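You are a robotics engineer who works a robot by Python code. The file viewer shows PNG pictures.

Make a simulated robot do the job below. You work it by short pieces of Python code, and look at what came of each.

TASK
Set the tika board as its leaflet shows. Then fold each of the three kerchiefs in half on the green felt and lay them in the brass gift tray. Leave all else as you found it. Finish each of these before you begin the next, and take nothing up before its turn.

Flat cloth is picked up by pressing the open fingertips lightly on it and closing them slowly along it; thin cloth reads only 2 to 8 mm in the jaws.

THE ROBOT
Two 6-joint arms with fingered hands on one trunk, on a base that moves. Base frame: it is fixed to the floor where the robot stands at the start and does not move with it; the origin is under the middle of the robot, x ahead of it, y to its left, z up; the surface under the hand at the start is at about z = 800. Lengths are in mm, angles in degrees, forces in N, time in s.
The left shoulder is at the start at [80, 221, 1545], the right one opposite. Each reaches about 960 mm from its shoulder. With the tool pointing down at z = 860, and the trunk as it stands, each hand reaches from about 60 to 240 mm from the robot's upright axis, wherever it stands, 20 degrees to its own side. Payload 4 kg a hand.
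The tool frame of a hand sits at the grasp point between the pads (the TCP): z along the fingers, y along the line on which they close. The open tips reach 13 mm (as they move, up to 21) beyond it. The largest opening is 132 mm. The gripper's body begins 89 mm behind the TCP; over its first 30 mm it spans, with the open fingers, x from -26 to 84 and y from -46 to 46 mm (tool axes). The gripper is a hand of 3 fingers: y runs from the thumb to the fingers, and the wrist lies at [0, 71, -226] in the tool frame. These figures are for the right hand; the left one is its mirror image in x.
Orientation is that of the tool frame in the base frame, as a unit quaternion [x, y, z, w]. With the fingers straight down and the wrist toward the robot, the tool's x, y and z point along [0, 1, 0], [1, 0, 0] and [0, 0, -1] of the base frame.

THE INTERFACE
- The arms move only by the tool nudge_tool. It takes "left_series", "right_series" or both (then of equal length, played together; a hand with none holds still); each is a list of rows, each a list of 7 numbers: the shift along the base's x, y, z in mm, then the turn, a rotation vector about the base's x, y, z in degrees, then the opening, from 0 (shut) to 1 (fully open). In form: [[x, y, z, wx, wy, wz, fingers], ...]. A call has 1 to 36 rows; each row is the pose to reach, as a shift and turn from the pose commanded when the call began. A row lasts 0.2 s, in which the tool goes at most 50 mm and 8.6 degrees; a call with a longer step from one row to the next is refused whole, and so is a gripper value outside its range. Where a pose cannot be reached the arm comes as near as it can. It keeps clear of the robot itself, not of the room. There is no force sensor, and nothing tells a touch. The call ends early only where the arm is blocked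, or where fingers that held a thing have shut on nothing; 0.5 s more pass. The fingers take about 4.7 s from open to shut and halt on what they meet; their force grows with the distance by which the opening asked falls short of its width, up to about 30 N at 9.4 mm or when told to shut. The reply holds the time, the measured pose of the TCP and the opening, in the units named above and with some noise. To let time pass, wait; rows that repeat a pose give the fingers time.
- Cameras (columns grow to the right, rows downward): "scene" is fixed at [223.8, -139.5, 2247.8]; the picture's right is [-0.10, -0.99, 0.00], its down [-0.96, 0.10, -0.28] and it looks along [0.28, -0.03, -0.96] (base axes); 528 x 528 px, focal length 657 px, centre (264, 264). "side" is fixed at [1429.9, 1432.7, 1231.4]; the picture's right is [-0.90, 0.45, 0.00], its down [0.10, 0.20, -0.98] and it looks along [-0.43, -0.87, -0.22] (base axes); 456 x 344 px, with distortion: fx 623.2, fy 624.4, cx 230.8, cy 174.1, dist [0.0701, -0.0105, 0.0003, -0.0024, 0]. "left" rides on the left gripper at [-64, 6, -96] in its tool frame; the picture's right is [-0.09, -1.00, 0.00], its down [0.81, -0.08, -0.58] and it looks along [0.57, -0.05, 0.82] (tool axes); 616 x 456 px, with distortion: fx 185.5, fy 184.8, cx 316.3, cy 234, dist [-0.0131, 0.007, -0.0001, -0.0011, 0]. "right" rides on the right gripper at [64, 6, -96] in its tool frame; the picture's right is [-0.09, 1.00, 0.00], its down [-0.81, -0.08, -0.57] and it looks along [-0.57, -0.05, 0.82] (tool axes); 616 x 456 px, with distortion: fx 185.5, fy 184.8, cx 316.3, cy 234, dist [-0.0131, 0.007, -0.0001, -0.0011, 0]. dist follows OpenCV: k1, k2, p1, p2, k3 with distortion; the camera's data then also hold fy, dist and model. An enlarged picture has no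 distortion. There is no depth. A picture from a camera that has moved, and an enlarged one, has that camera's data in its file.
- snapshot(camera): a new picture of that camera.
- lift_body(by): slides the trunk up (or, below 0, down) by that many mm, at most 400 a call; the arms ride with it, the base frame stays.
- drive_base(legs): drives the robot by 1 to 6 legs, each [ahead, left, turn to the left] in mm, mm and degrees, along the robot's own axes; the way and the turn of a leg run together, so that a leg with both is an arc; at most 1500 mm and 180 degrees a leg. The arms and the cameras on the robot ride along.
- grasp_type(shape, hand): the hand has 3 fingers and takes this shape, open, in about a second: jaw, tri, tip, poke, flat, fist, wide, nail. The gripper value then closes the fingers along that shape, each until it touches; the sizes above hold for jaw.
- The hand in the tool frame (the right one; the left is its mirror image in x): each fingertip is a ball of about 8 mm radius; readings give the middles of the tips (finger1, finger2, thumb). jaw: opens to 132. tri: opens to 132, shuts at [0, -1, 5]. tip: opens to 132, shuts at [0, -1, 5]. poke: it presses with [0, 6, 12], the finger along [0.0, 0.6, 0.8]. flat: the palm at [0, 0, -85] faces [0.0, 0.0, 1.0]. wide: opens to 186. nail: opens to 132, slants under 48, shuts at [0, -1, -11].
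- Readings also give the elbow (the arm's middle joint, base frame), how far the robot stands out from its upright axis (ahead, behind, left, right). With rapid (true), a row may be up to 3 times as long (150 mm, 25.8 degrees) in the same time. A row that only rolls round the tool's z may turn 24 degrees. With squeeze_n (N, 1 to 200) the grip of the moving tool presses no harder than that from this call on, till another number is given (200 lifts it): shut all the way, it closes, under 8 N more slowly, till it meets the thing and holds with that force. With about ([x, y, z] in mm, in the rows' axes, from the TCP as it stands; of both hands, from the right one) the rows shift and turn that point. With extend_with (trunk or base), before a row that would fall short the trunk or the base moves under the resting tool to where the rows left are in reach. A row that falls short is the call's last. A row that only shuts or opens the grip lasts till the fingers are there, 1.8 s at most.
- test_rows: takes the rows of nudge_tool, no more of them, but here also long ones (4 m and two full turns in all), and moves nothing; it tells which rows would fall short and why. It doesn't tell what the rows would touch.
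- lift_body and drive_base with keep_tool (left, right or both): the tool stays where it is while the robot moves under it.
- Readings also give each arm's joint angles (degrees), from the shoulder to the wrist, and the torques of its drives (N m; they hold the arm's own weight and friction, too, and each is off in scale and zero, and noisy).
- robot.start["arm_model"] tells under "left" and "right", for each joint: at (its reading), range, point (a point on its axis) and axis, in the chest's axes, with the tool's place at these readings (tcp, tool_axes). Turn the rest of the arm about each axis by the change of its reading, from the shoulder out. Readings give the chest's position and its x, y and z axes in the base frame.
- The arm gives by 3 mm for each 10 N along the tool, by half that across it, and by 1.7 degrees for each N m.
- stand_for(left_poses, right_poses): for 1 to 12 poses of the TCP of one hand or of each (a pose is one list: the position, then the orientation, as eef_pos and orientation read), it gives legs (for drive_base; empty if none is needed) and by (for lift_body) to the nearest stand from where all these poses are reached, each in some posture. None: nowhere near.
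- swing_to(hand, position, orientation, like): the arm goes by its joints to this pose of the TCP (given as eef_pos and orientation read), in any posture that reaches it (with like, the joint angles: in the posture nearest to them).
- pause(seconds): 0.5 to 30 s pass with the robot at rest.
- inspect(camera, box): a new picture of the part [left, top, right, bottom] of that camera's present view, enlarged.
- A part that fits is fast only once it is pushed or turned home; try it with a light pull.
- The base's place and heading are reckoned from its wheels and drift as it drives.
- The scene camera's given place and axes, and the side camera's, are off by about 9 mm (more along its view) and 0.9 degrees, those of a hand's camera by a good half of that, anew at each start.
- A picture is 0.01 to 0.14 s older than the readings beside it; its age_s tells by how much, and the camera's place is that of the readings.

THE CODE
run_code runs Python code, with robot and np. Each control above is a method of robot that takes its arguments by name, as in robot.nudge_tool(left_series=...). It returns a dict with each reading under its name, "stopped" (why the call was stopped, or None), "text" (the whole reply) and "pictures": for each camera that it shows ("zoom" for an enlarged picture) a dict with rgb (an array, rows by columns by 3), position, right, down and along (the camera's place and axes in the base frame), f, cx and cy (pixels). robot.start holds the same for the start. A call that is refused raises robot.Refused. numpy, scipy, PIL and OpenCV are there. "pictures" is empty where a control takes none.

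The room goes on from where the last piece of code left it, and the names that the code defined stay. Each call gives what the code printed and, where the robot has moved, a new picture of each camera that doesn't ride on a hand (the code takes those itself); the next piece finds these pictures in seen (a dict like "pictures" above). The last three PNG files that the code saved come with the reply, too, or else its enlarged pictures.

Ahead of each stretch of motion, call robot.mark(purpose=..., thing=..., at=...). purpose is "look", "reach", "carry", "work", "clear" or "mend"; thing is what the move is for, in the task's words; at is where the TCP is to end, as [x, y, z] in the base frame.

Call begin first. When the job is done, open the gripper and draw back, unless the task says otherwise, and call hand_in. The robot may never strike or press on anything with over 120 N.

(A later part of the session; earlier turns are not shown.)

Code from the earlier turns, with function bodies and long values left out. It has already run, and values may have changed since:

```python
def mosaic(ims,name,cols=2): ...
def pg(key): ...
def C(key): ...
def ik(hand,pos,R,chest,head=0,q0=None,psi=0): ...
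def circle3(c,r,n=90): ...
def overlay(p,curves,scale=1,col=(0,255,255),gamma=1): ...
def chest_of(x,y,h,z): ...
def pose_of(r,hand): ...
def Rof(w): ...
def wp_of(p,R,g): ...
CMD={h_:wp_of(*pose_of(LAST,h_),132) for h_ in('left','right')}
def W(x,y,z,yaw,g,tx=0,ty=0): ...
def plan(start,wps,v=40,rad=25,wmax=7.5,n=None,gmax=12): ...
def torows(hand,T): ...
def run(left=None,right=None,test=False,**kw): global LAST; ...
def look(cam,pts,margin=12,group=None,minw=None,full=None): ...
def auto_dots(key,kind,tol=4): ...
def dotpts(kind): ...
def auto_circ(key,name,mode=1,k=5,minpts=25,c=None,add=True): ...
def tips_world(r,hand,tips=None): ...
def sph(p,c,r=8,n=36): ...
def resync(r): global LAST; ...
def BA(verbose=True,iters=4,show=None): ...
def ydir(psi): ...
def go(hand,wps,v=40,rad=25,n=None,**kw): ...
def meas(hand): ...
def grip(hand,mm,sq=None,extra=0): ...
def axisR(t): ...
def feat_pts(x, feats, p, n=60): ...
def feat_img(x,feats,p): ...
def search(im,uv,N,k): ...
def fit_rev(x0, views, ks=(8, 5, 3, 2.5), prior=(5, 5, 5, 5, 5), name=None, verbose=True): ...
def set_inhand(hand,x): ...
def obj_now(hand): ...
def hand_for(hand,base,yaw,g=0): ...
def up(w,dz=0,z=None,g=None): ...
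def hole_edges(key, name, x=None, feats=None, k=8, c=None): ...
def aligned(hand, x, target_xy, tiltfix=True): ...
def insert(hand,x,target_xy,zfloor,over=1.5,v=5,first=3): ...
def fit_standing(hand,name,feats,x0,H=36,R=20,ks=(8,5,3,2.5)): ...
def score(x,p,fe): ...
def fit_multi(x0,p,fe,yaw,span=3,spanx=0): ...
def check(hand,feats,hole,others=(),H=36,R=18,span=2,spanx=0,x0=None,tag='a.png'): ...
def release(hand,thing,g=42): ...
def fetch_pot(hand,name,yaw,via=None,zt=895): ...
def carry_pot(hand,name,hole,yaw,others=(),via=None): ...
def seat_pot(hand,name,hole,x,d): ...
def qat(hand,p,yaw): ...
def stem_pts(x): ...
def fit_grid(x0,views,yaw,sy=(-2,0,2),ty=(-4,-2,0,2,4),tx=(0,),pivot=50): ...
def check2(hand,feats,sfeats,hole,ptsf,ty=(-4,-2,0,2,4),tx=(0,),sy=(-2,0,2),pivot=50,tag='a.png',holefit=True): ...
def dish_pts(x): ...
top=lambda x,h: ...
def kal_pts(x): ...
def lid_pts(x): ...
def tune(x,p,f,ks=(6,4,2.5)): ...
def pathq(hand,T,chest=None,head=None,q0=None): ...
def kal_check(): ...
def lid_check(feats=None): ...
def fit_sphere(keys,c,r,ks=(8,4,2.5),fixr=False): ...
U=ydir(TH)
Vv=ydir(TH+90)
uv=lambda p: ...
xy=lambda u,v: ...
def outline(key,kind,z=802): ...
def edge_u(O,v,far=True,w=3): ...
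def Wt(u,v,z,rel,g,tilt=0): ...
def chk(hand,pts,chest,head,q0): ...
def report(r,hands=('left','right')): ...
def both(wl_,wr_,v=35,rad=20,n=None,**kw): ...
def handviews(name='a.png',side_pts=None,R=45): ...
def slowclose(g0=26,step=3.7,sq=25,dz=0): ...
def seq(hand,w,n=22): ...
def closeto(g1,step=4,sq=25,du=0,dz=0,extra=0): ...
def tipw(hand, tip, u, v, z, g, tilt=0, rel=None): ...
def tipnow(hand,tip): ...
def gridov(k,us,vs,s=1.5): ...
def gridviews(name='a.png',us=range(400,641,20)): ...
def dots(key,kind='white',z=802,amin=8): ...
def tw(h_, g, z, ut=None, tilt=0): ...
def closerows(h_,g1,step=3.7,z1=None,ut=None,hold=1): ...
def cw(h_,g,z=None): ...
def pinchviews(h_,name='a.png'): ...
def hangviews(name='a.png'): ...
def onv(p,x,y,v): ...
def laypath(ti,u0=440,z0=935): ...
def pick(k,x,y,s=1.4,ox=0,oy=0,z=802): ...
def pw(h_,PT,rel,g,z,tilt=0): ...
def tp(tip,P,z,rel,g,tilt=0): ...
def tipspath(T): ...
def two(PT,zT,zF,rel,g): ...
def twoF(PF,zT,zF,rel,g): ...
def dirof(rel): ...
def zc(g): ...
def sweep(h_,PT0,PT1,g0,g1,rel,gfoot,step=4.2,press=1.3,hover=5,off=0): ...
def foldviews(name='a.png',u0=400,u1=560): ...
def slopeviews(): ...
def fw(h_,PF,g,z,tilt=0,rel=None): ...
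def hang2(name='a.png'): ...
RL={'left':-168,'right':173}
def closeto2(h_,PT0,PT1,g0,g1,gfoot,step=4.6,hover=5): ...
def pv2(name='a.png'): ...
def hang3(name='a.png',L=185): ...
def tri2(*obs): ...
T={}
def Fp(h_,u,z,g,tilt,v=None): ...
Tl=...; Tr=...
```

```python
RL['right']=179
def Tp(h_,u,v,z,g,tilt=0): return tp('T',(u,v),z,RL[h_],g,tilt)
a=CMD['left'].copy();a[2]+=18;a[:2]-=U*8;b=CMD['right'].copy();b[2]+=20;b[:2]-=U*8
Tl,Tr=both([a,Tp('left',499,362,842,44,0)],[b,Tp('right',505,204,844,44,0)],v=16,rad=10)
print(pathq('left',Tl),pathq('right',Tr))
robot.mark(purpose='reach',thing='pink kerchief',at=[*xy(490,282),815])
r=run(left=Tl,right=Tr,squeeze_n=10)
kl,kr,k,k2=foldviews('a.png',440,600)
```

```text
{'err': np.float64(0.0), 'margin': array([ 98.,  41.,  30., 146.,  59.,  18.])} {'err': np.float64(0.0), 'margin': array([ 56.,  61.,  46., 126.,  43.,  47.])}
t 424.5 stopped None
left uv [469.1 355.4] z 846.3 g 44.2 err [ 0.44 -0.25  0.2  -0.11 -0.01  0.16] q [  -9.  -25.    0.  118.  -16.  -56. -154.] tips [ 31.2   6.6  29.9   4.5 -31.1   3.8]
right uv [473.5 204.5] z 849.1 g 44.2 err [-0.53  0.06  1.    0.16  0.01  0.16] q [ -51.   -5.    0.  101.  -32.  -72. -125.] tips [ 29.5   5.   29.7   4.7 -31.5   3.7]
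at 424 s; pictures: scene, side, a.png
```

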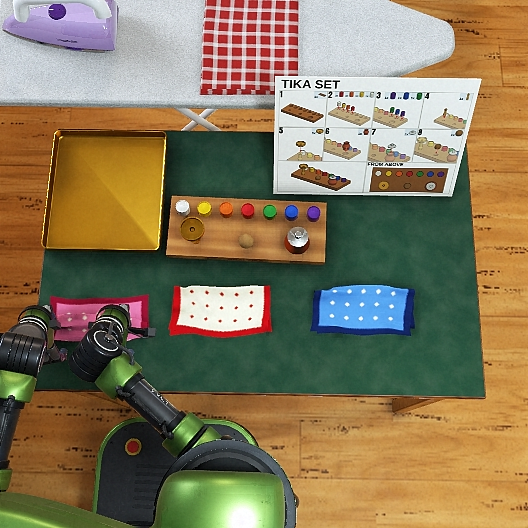

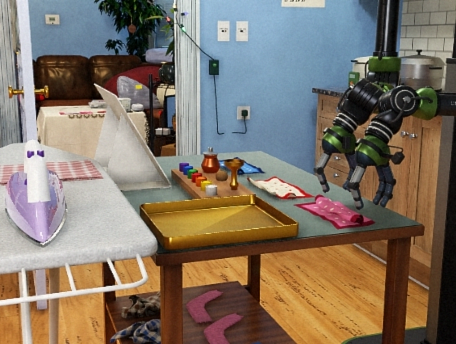

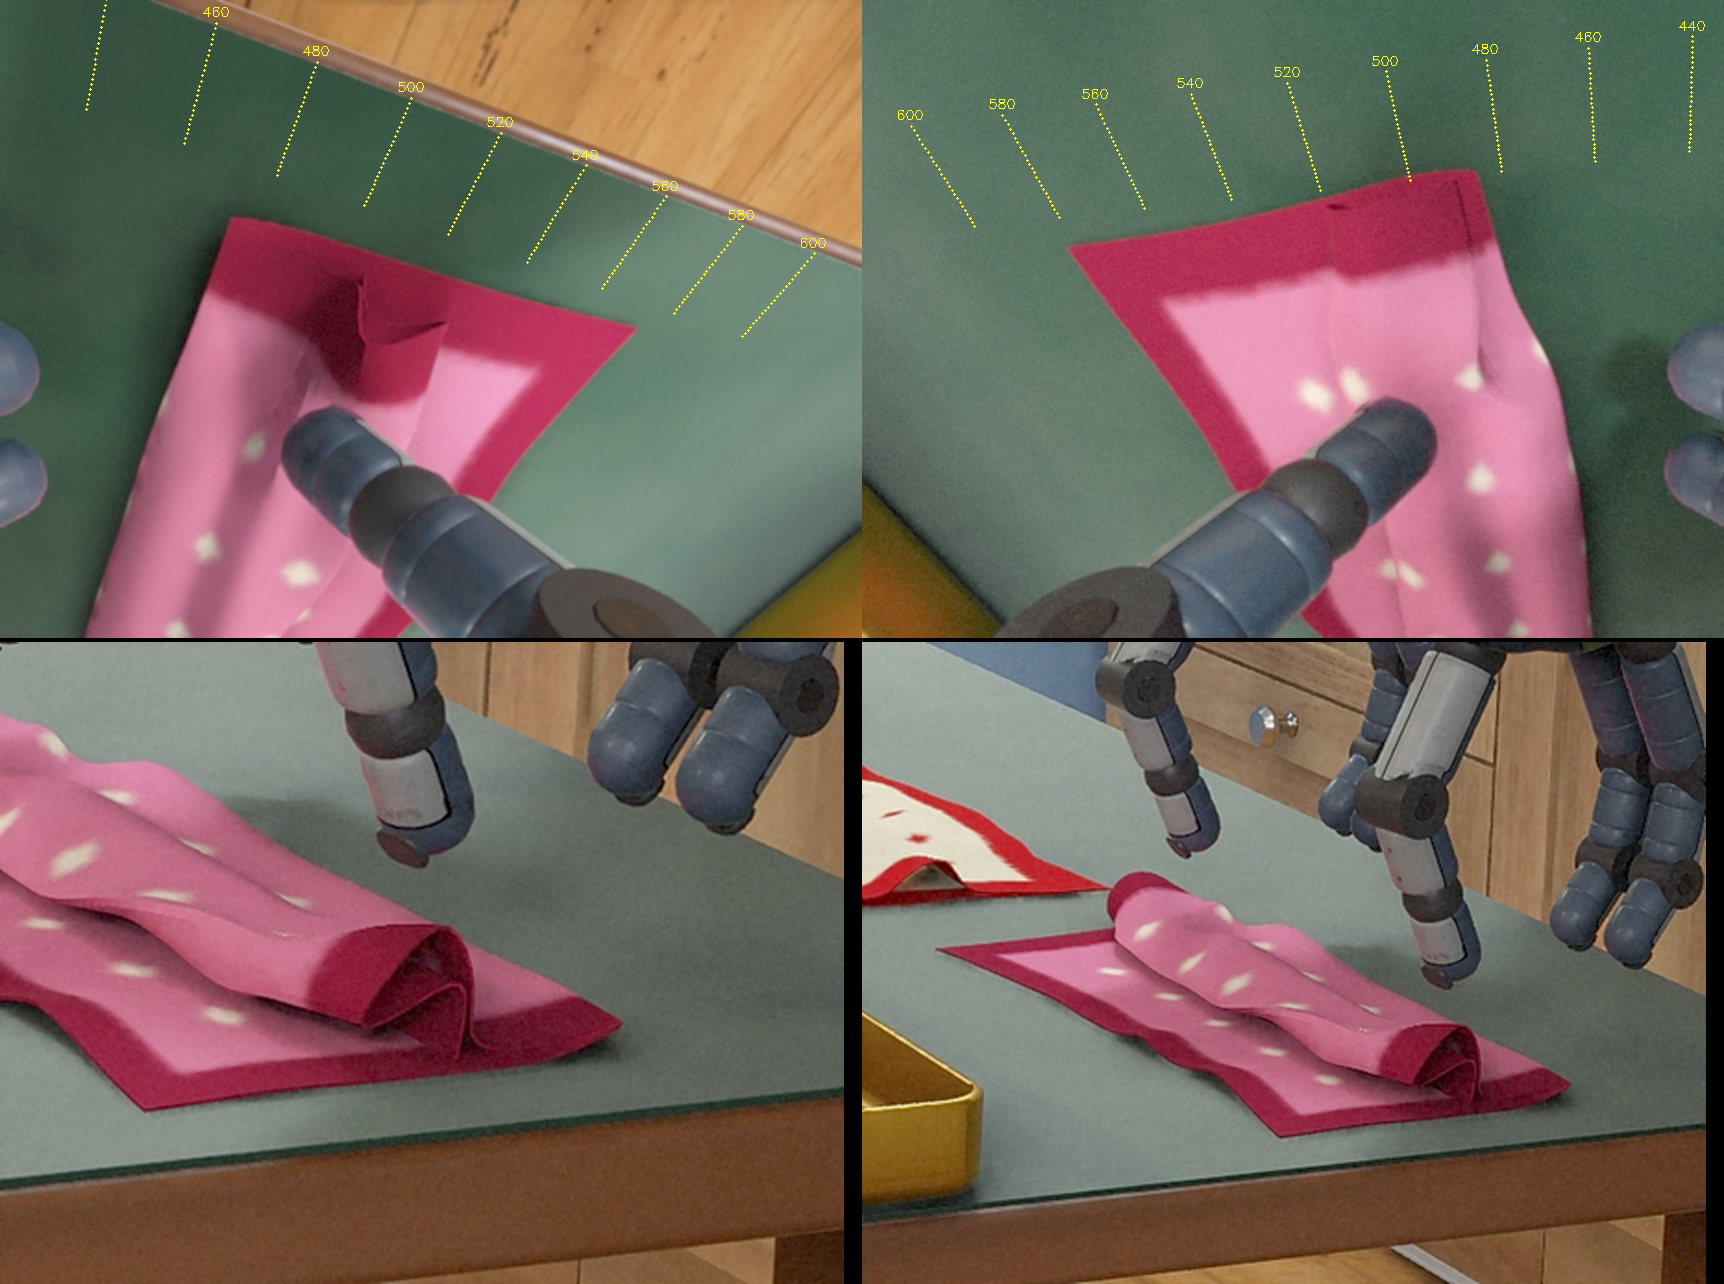

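```python
print('row4 c5',tri2((kr,1470-862,378,1.4),(k2,1222-862,914-642,1.85)))
print('row4 c4',tri2((kr,1480-862,480,1.4),(k2,1266-862,945-642,1.85)))
print('row4 c3',tri2((kr,1497-862,563,1.4),(k2,1313-862,977-642,1.85),(kl,176,630,1.4)))
print('row4 c2',tri2((kl,206,547,1.4),(k2,1374-862,1009-642,1.85)))
print('row5 c5',tri2((kr,1353-862,385,1.4),(k2,1150-862,930-642,1.85)))
print('row4 c1',[pick(kl,253,447,z=z) for z in(808,816)],'front',[pick(kl,165,405,z=809),pick(kl,143,490,z=809),pick(kr,1540,350,ox=862,z=810),pick(kr,1572,462,ox=862,z=810),pick(kr,1478,172,ox=862,z=810)])
a=look('right',np.array([[*xy(u,v),z] for u in(470,530) for v in(168,240) for z in(800,828)]),1,minw=60)
b=look('left',np.array([[*xy(u,v),z] for u in(465,530) for v in(168,240) for z in(800,828)]),1,minw=60)
c=look('scene',np.array([[*xy(u,v),z] for u in(460,580) for v in(168,395) for z in(800,828)]),1)
d=look('side',np.array([[*xy(u,v),z] for u in(470,530) for v in(168,260) for z in(800,828)]),1,minw=50)
mosaic([overlay(C(a),[],1.37,gamma=1.3),overlay(C(b),[],1.37,gamma=1.2)[::-1],overlay(C(c),[],1.2,gamma=1.2),overlay(C(d),[],1.85,gamma=.8)],'a.png')
```

```text
row4 c5 (array([493.6, 207. , 816.1]), [1.0, 1.0])
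row4 c4 (array([496. , 239.5, 814. ]), [0.1, 0.1])
row4 c3 (array([496.7, 272.9, 812. ]), [0.2, 0.4, 0.4])
row4 c2 (array([494.8, 307.3, 810.8]), [0.2, 0.2])
row5 c5 (array([522. , 208.2, 813.2]), [0.0, 0.0])
row4 c1 [array([496.8, 340.3]), array([494.3, 344.6])] front [array([471.7, 345.8]), array([473.1, 319.7]), array([475.9, 204.8]), array([471. , 238.8]), array([483.9, 164.4])]
at 424 s; pictures: a.png
```

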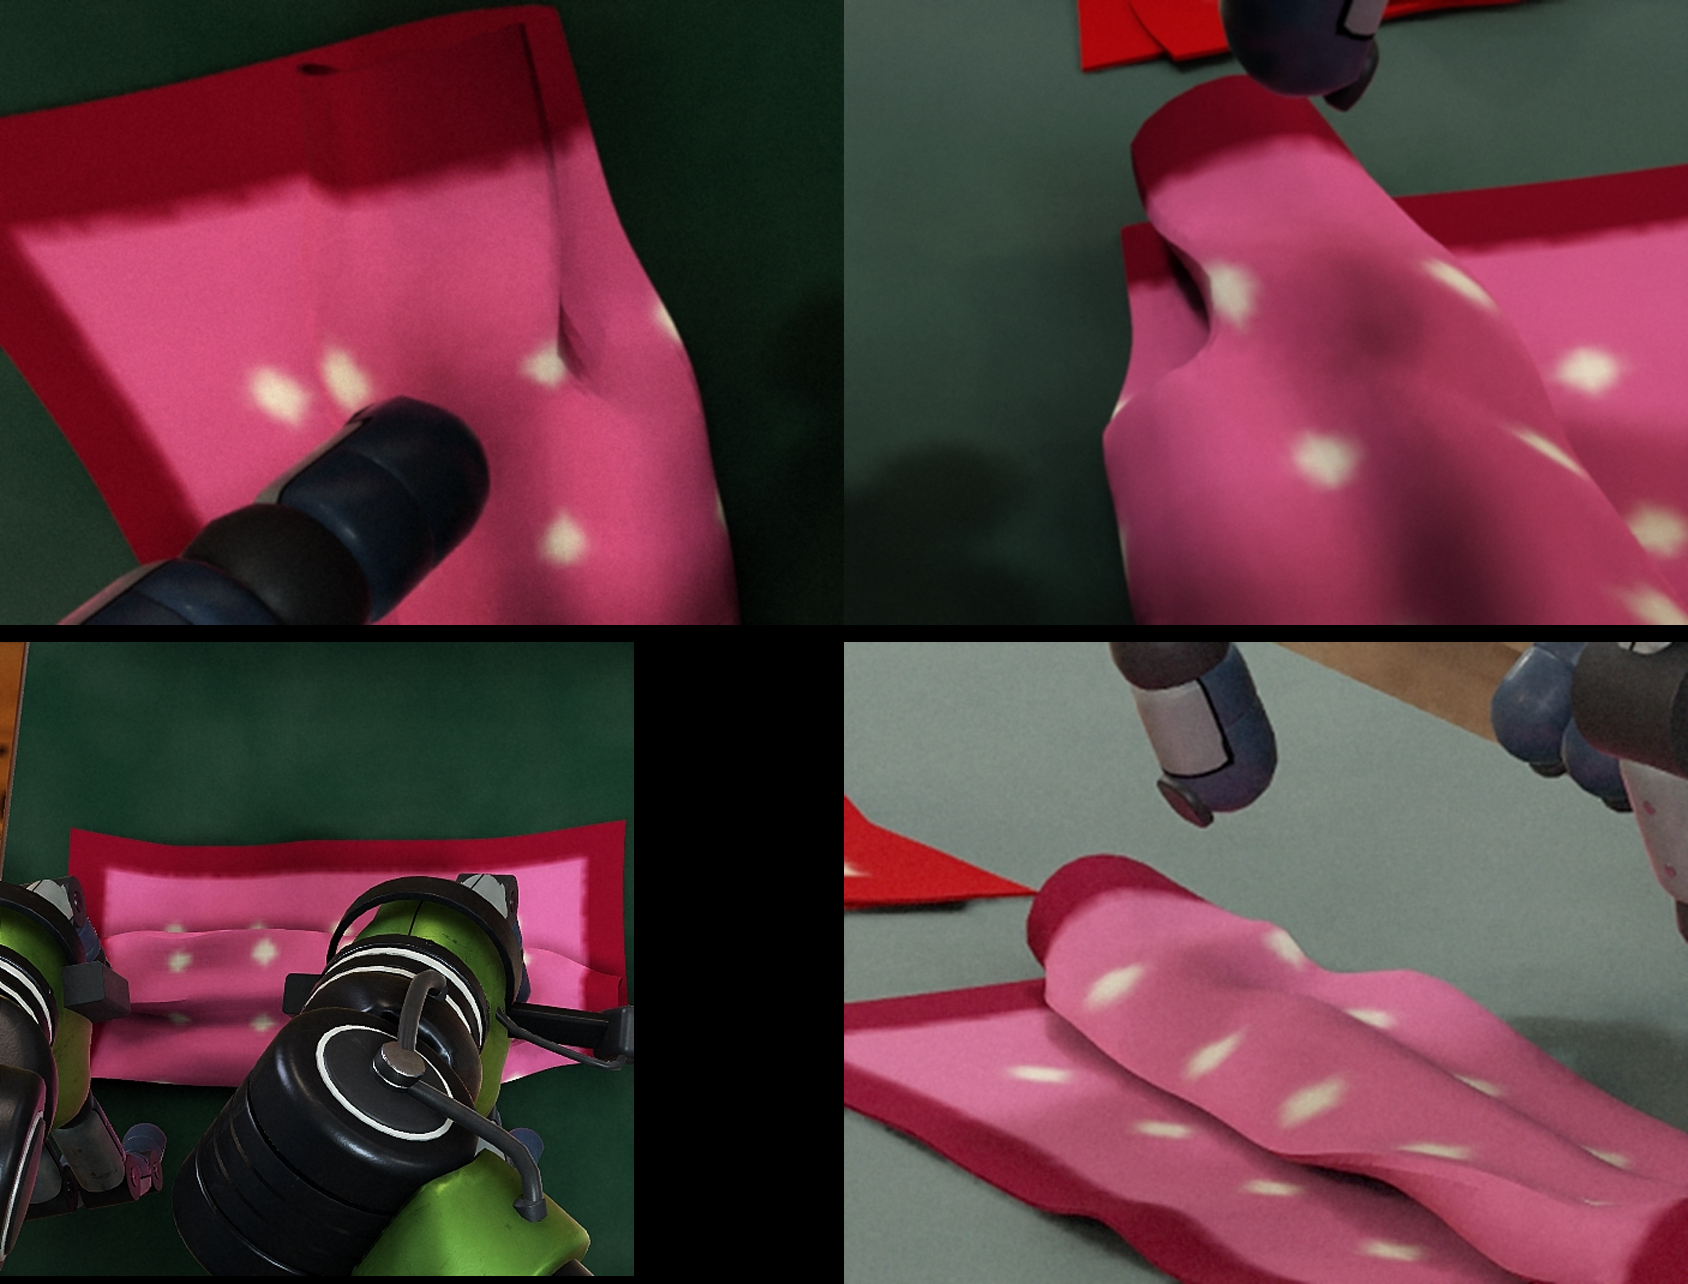

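```python
def T2(h_,u,v,zT,zF,g): return two((u,v),zT,zF,RL[h_],g)
Tl,Tr=both([T2('left',503,361,828,826,44),T2('left',503,361,814,812,42),T2('left',487,360,812.5,810.8,25)],
           [T2('right',507,210,828,826,44),T2('right',507,210,814.5,812,42),T2('right',491,210,813,810.8,26)],v=7,rad=4)
print(tipspath(Tl).round(0)[-8:]);run(left=Tl,right=Tr,test=True)
```

```text
[[440. 349. 837. 500. 362. 838.]
 [442. 349. 832. 501. 361. 833.]
 [443. 348. 826. 503. 361. 828.]
 [444. 349. 819. 503. 361. 821.]
 [445. 349. 813. 502. 361. 815.]
 [446. 350. 811. 494. 360. 813.]
 [446. 351. 811. 489. 360. 813.]
 [446. 351. 811. 487. 360. 812.]]
9 every row is in reach
left fingertips at the last pose, as now bent (base frame): [[472.0, 308.0, 810.0], [475.0, 284.0, 811.0], [536.0, 302.0, 813.0]]
right fingertips at the last pose, as now bent (base frame): [[459.0, 146.0, 811.0], [462.0, 170.0, 811.0], [521.0, 150.0, 814.0]]
at 424 s; pictures: scene, side
```

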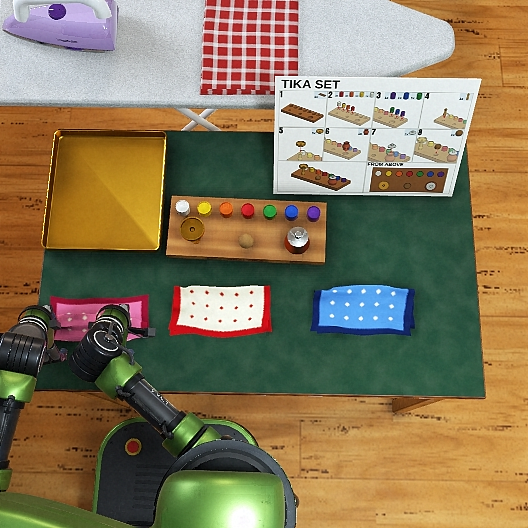

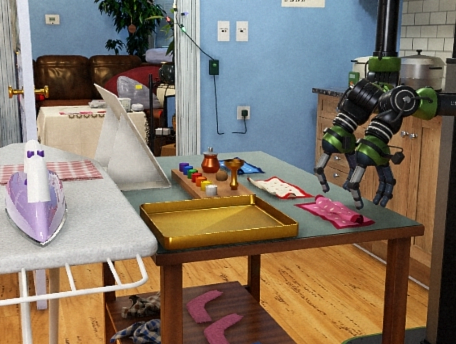

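```python
Tl,Tr=both([T2('left',503,361,828,826,44),T2('left',503,361,814,812,44)],[T2('right',507,210,828,826,44),T2('right',507,210,814.5,812,44)],v=9,rad=4)
f=np.arange(1,5)/4
Tl=np.vstack([Tl,[T2('left',503-16*x,361-x,814-1.5*x,812-1.2*x,44-18*x) for x in f]])
Tr=np.vstack([Tr,[T2('right',507-16*x,210,814.5-1.5*x,812-1.2*x,44-18*x) for x in f]])
r=run(left=Tl,right=Tr,squeeze_n=25)
pv2('a.png');kl,kr,k,k2=foldviews('b.png',440,600)
```

```text
t 427.3 stopped None
left uv [464.9 355.2] z 816.4 g 25.3 err [-0.5  -0.18  0.21 -0.11 -0.15  0.49] q [  -9.  -26.    0.  113.  -18.  -50. -152.] tips [ 19.8   4.9  19.3   4.7 -21.2   4.1]
right uv [468.3 210. ] z 817.2 g 24.0 err [-0.63 -0.34  0.77  0.16 -0.04  0.11] q [ -53.   -5.    0.   96.  -35.  -68. -119.] tips [ 19.9   5.3  19.5   4.7 -21.5   4.9]
at 427 s; pictures: scene, side, a.png, b.png
```

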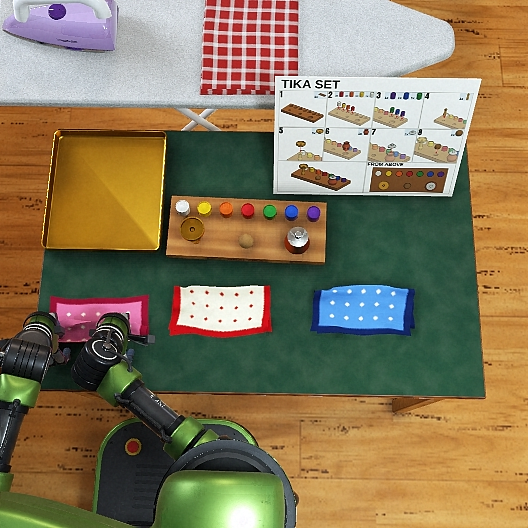

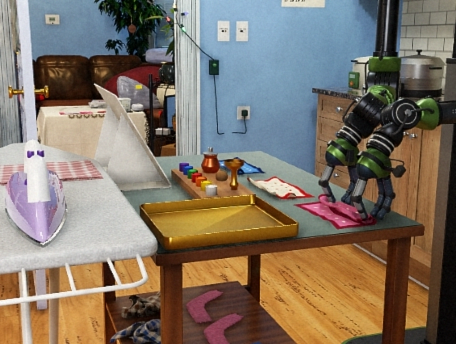

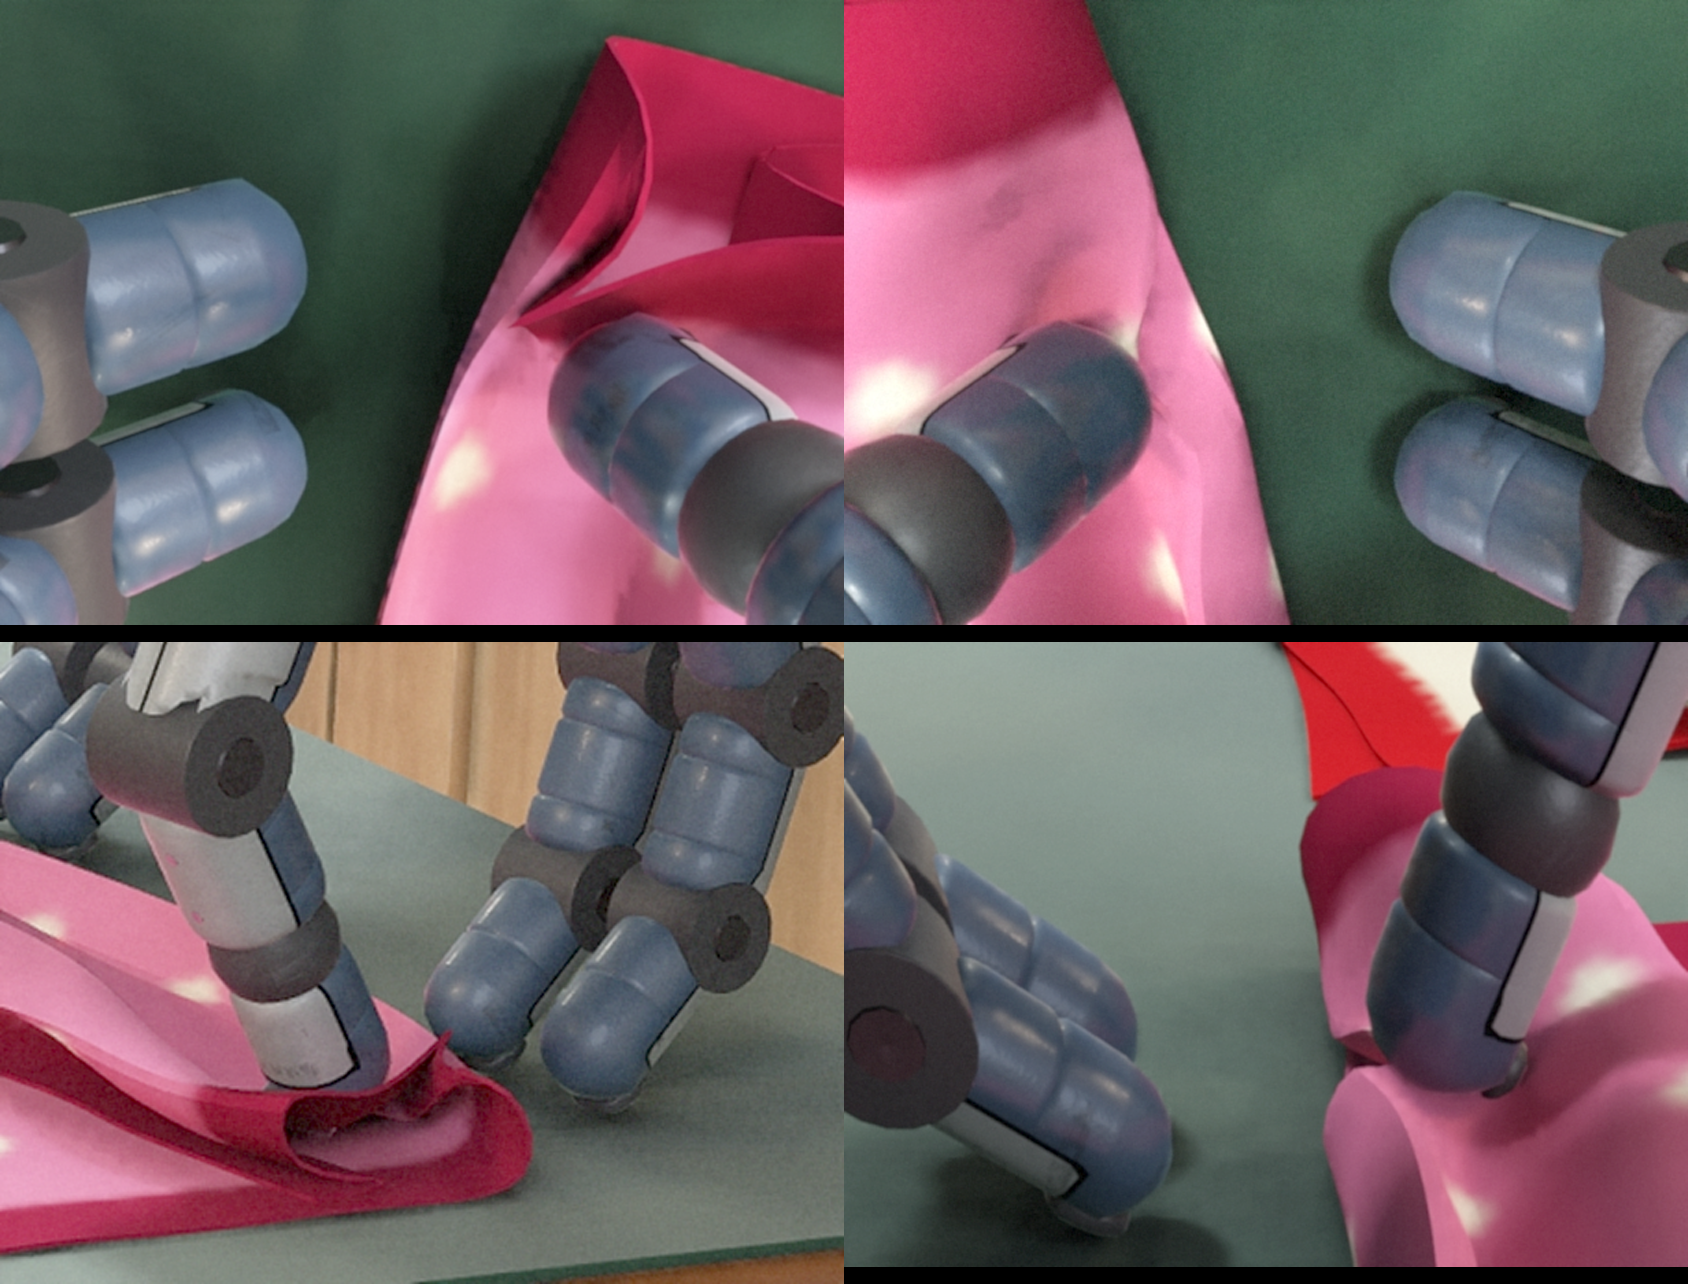

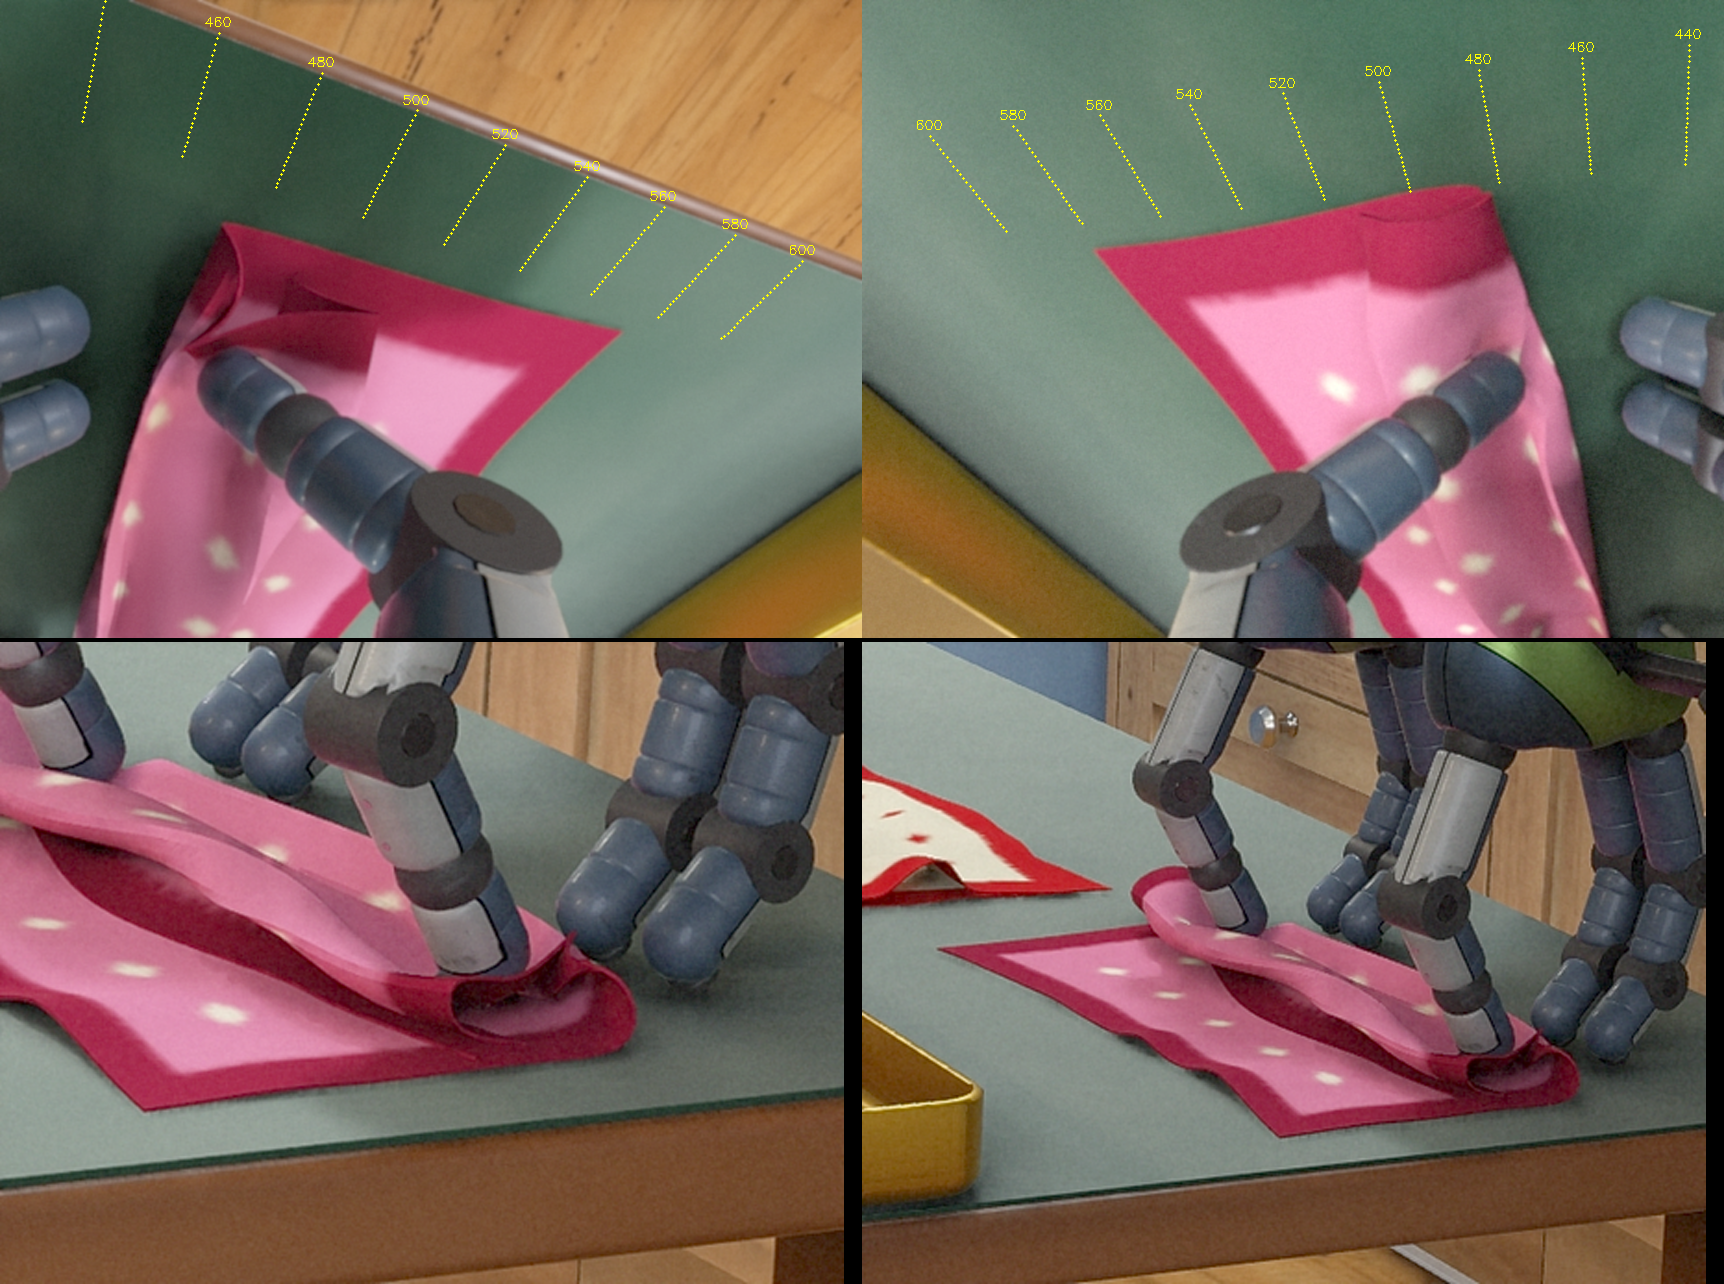

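```python
f=np.arange(1,5)/4
Tl=np.array([T2('left',487+x,360,812.5-1.3*x,810.8-.6*x,26-17*x) for x in f])
Tr=np.array([T2('right',491+2*x,210,813-1.9*x,810.5-.9*x,26-17*x) for x in f])
r=run(left=Tl,right=Tr,squeeze_n=25)
pv2('a.png')
```

```text
t 428.9 stopped None
left uv [474.6 356.5] z 815.4 g 7.0 err [-0.21 -0.66  0.15 -0.11 -0.18  0.21] q [  -8.  -24.    0.  112.  -17.  -51. -153.] tips [ 7.6  4.   7.9  2.7 -5.8  0.9]
right uv [478.7 210. ] z 815.9 g 6.8 err [-0.77 -0.17  1.01  0.16 -0.05  0.35] q [ -52.   -4.    0.   95.  -34.  -67. -121.] tips [ 4.5  3.1  6.4  2.2 -3.8  0.3]
at 429 s; pictures: scene, side, a.png
```

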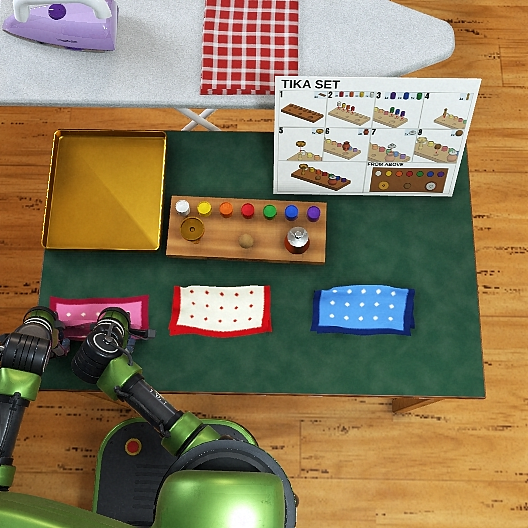

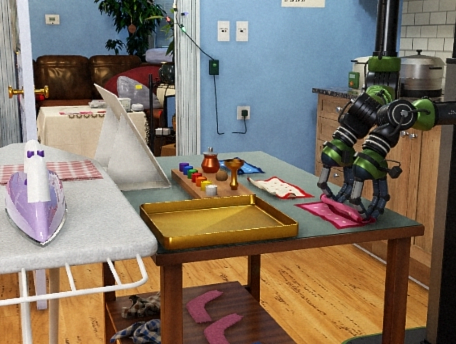

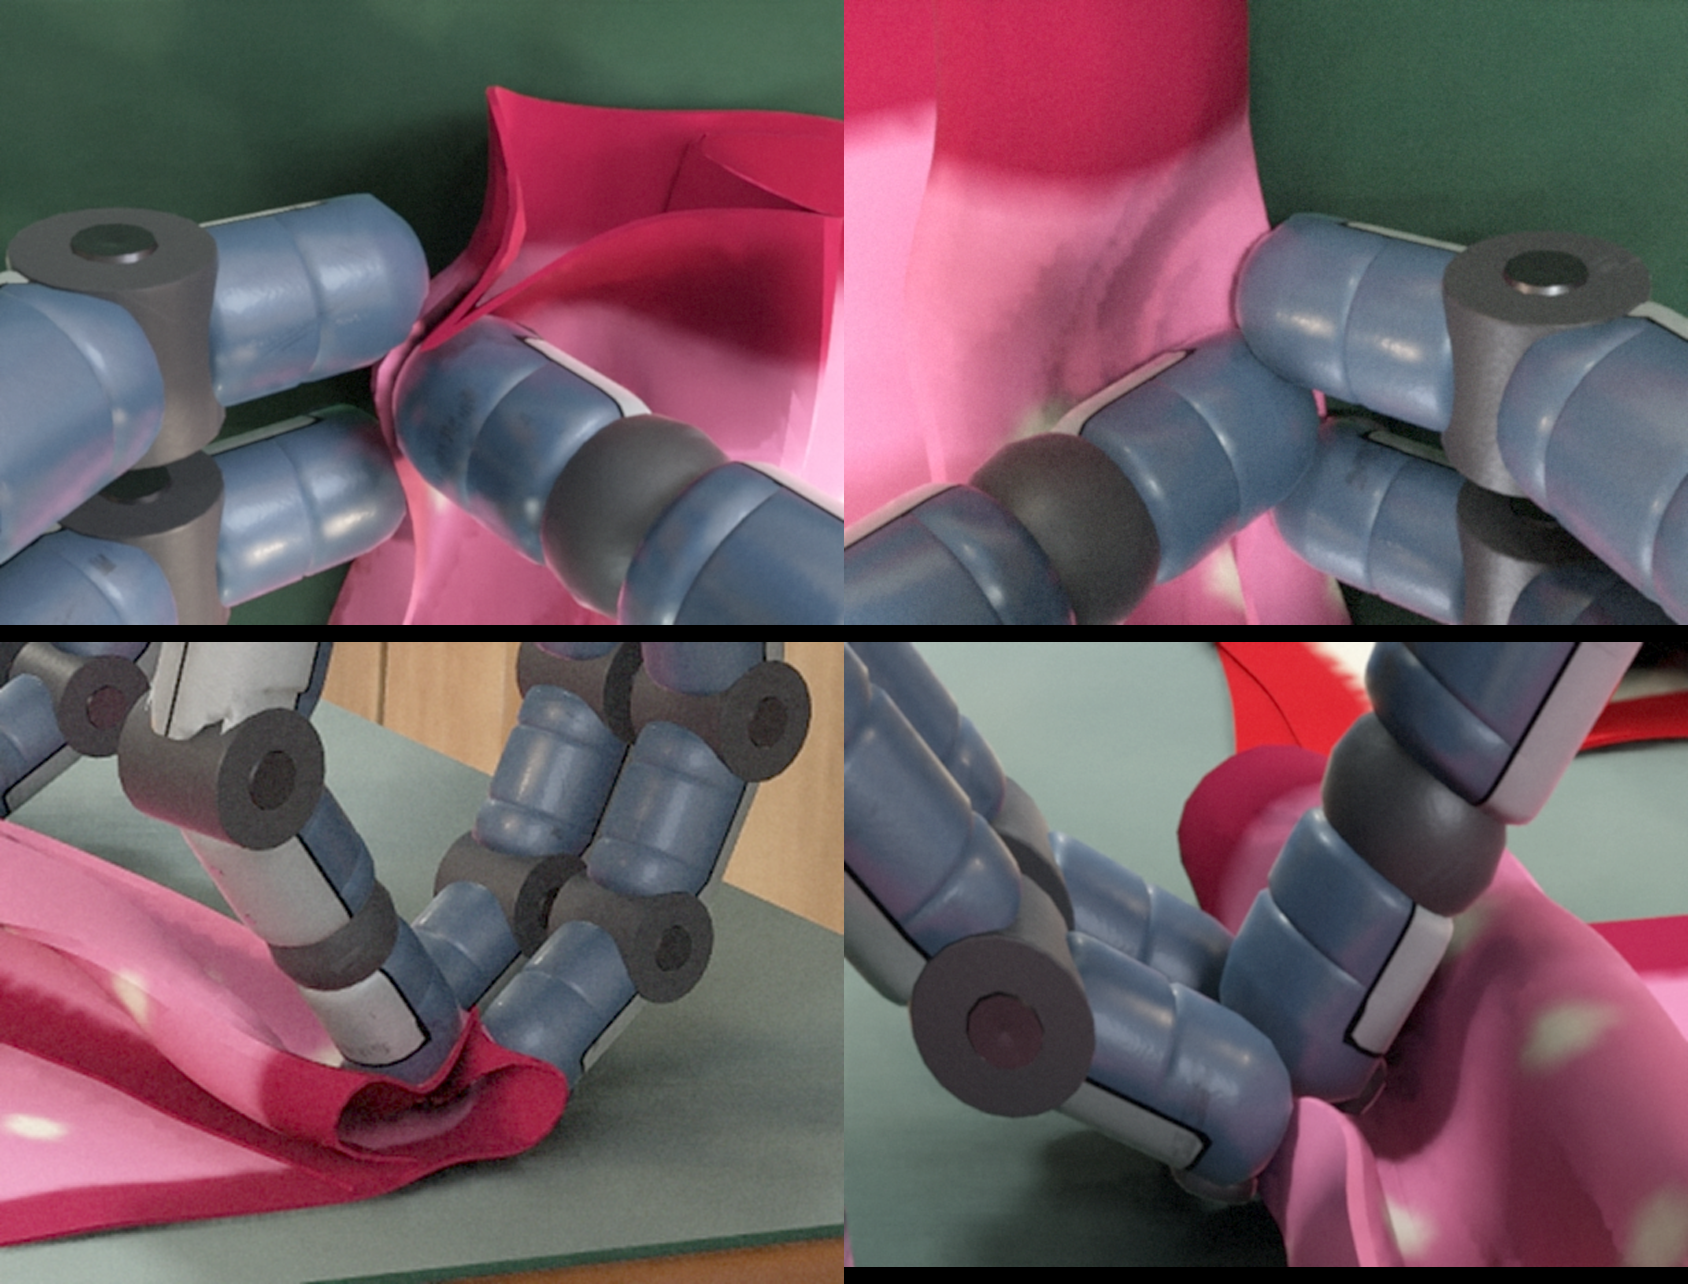

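```python
w=CMD['left'].copy();w[4:6]=0
Tl=np.array([up(w,g=g) for g in(5,2,0,0,0,0)])
w=CMD['right'].copy();w[4:6]=0
Tr=plan(CMD['right'],[up(w,14,g=14),up(w,30,g=34)],v=9,rad=5,gmax=5.5)
robot.mark(purpose='mend',thing='pink kerchief',at=[*xy(479,210),845])
r=run(left=Tl,right=Tr,squeeze_n=10)
pinchviews('left','a.png');kl,kr,k,k2=foldviews('b.png',440,600)
```

```text
t 431.6 stopped None
left uv [474.4 357.1] z 816.6 g 0.0 err [-0.41 -0.06  1.35 -0.11 -0.1   0.4 ] q [  -8.  -24.    0.  112.  -16.  -52. -154.] tips [ 5.4  6.6  5.8  5.7 -6.8  5. ]
right uv [479.1 210. ] z 845.7 g 33.8 err [-0.37 -0.17  0.81  0.16 -0.08  0.09] q [ -51.   -4.    0.  100.  -32.  -72. -125.] tips [ 25.    4.6  24.6   5.  -25.9   3.9]
at 432 s; pictures: scene, side, a.png, b.png
```

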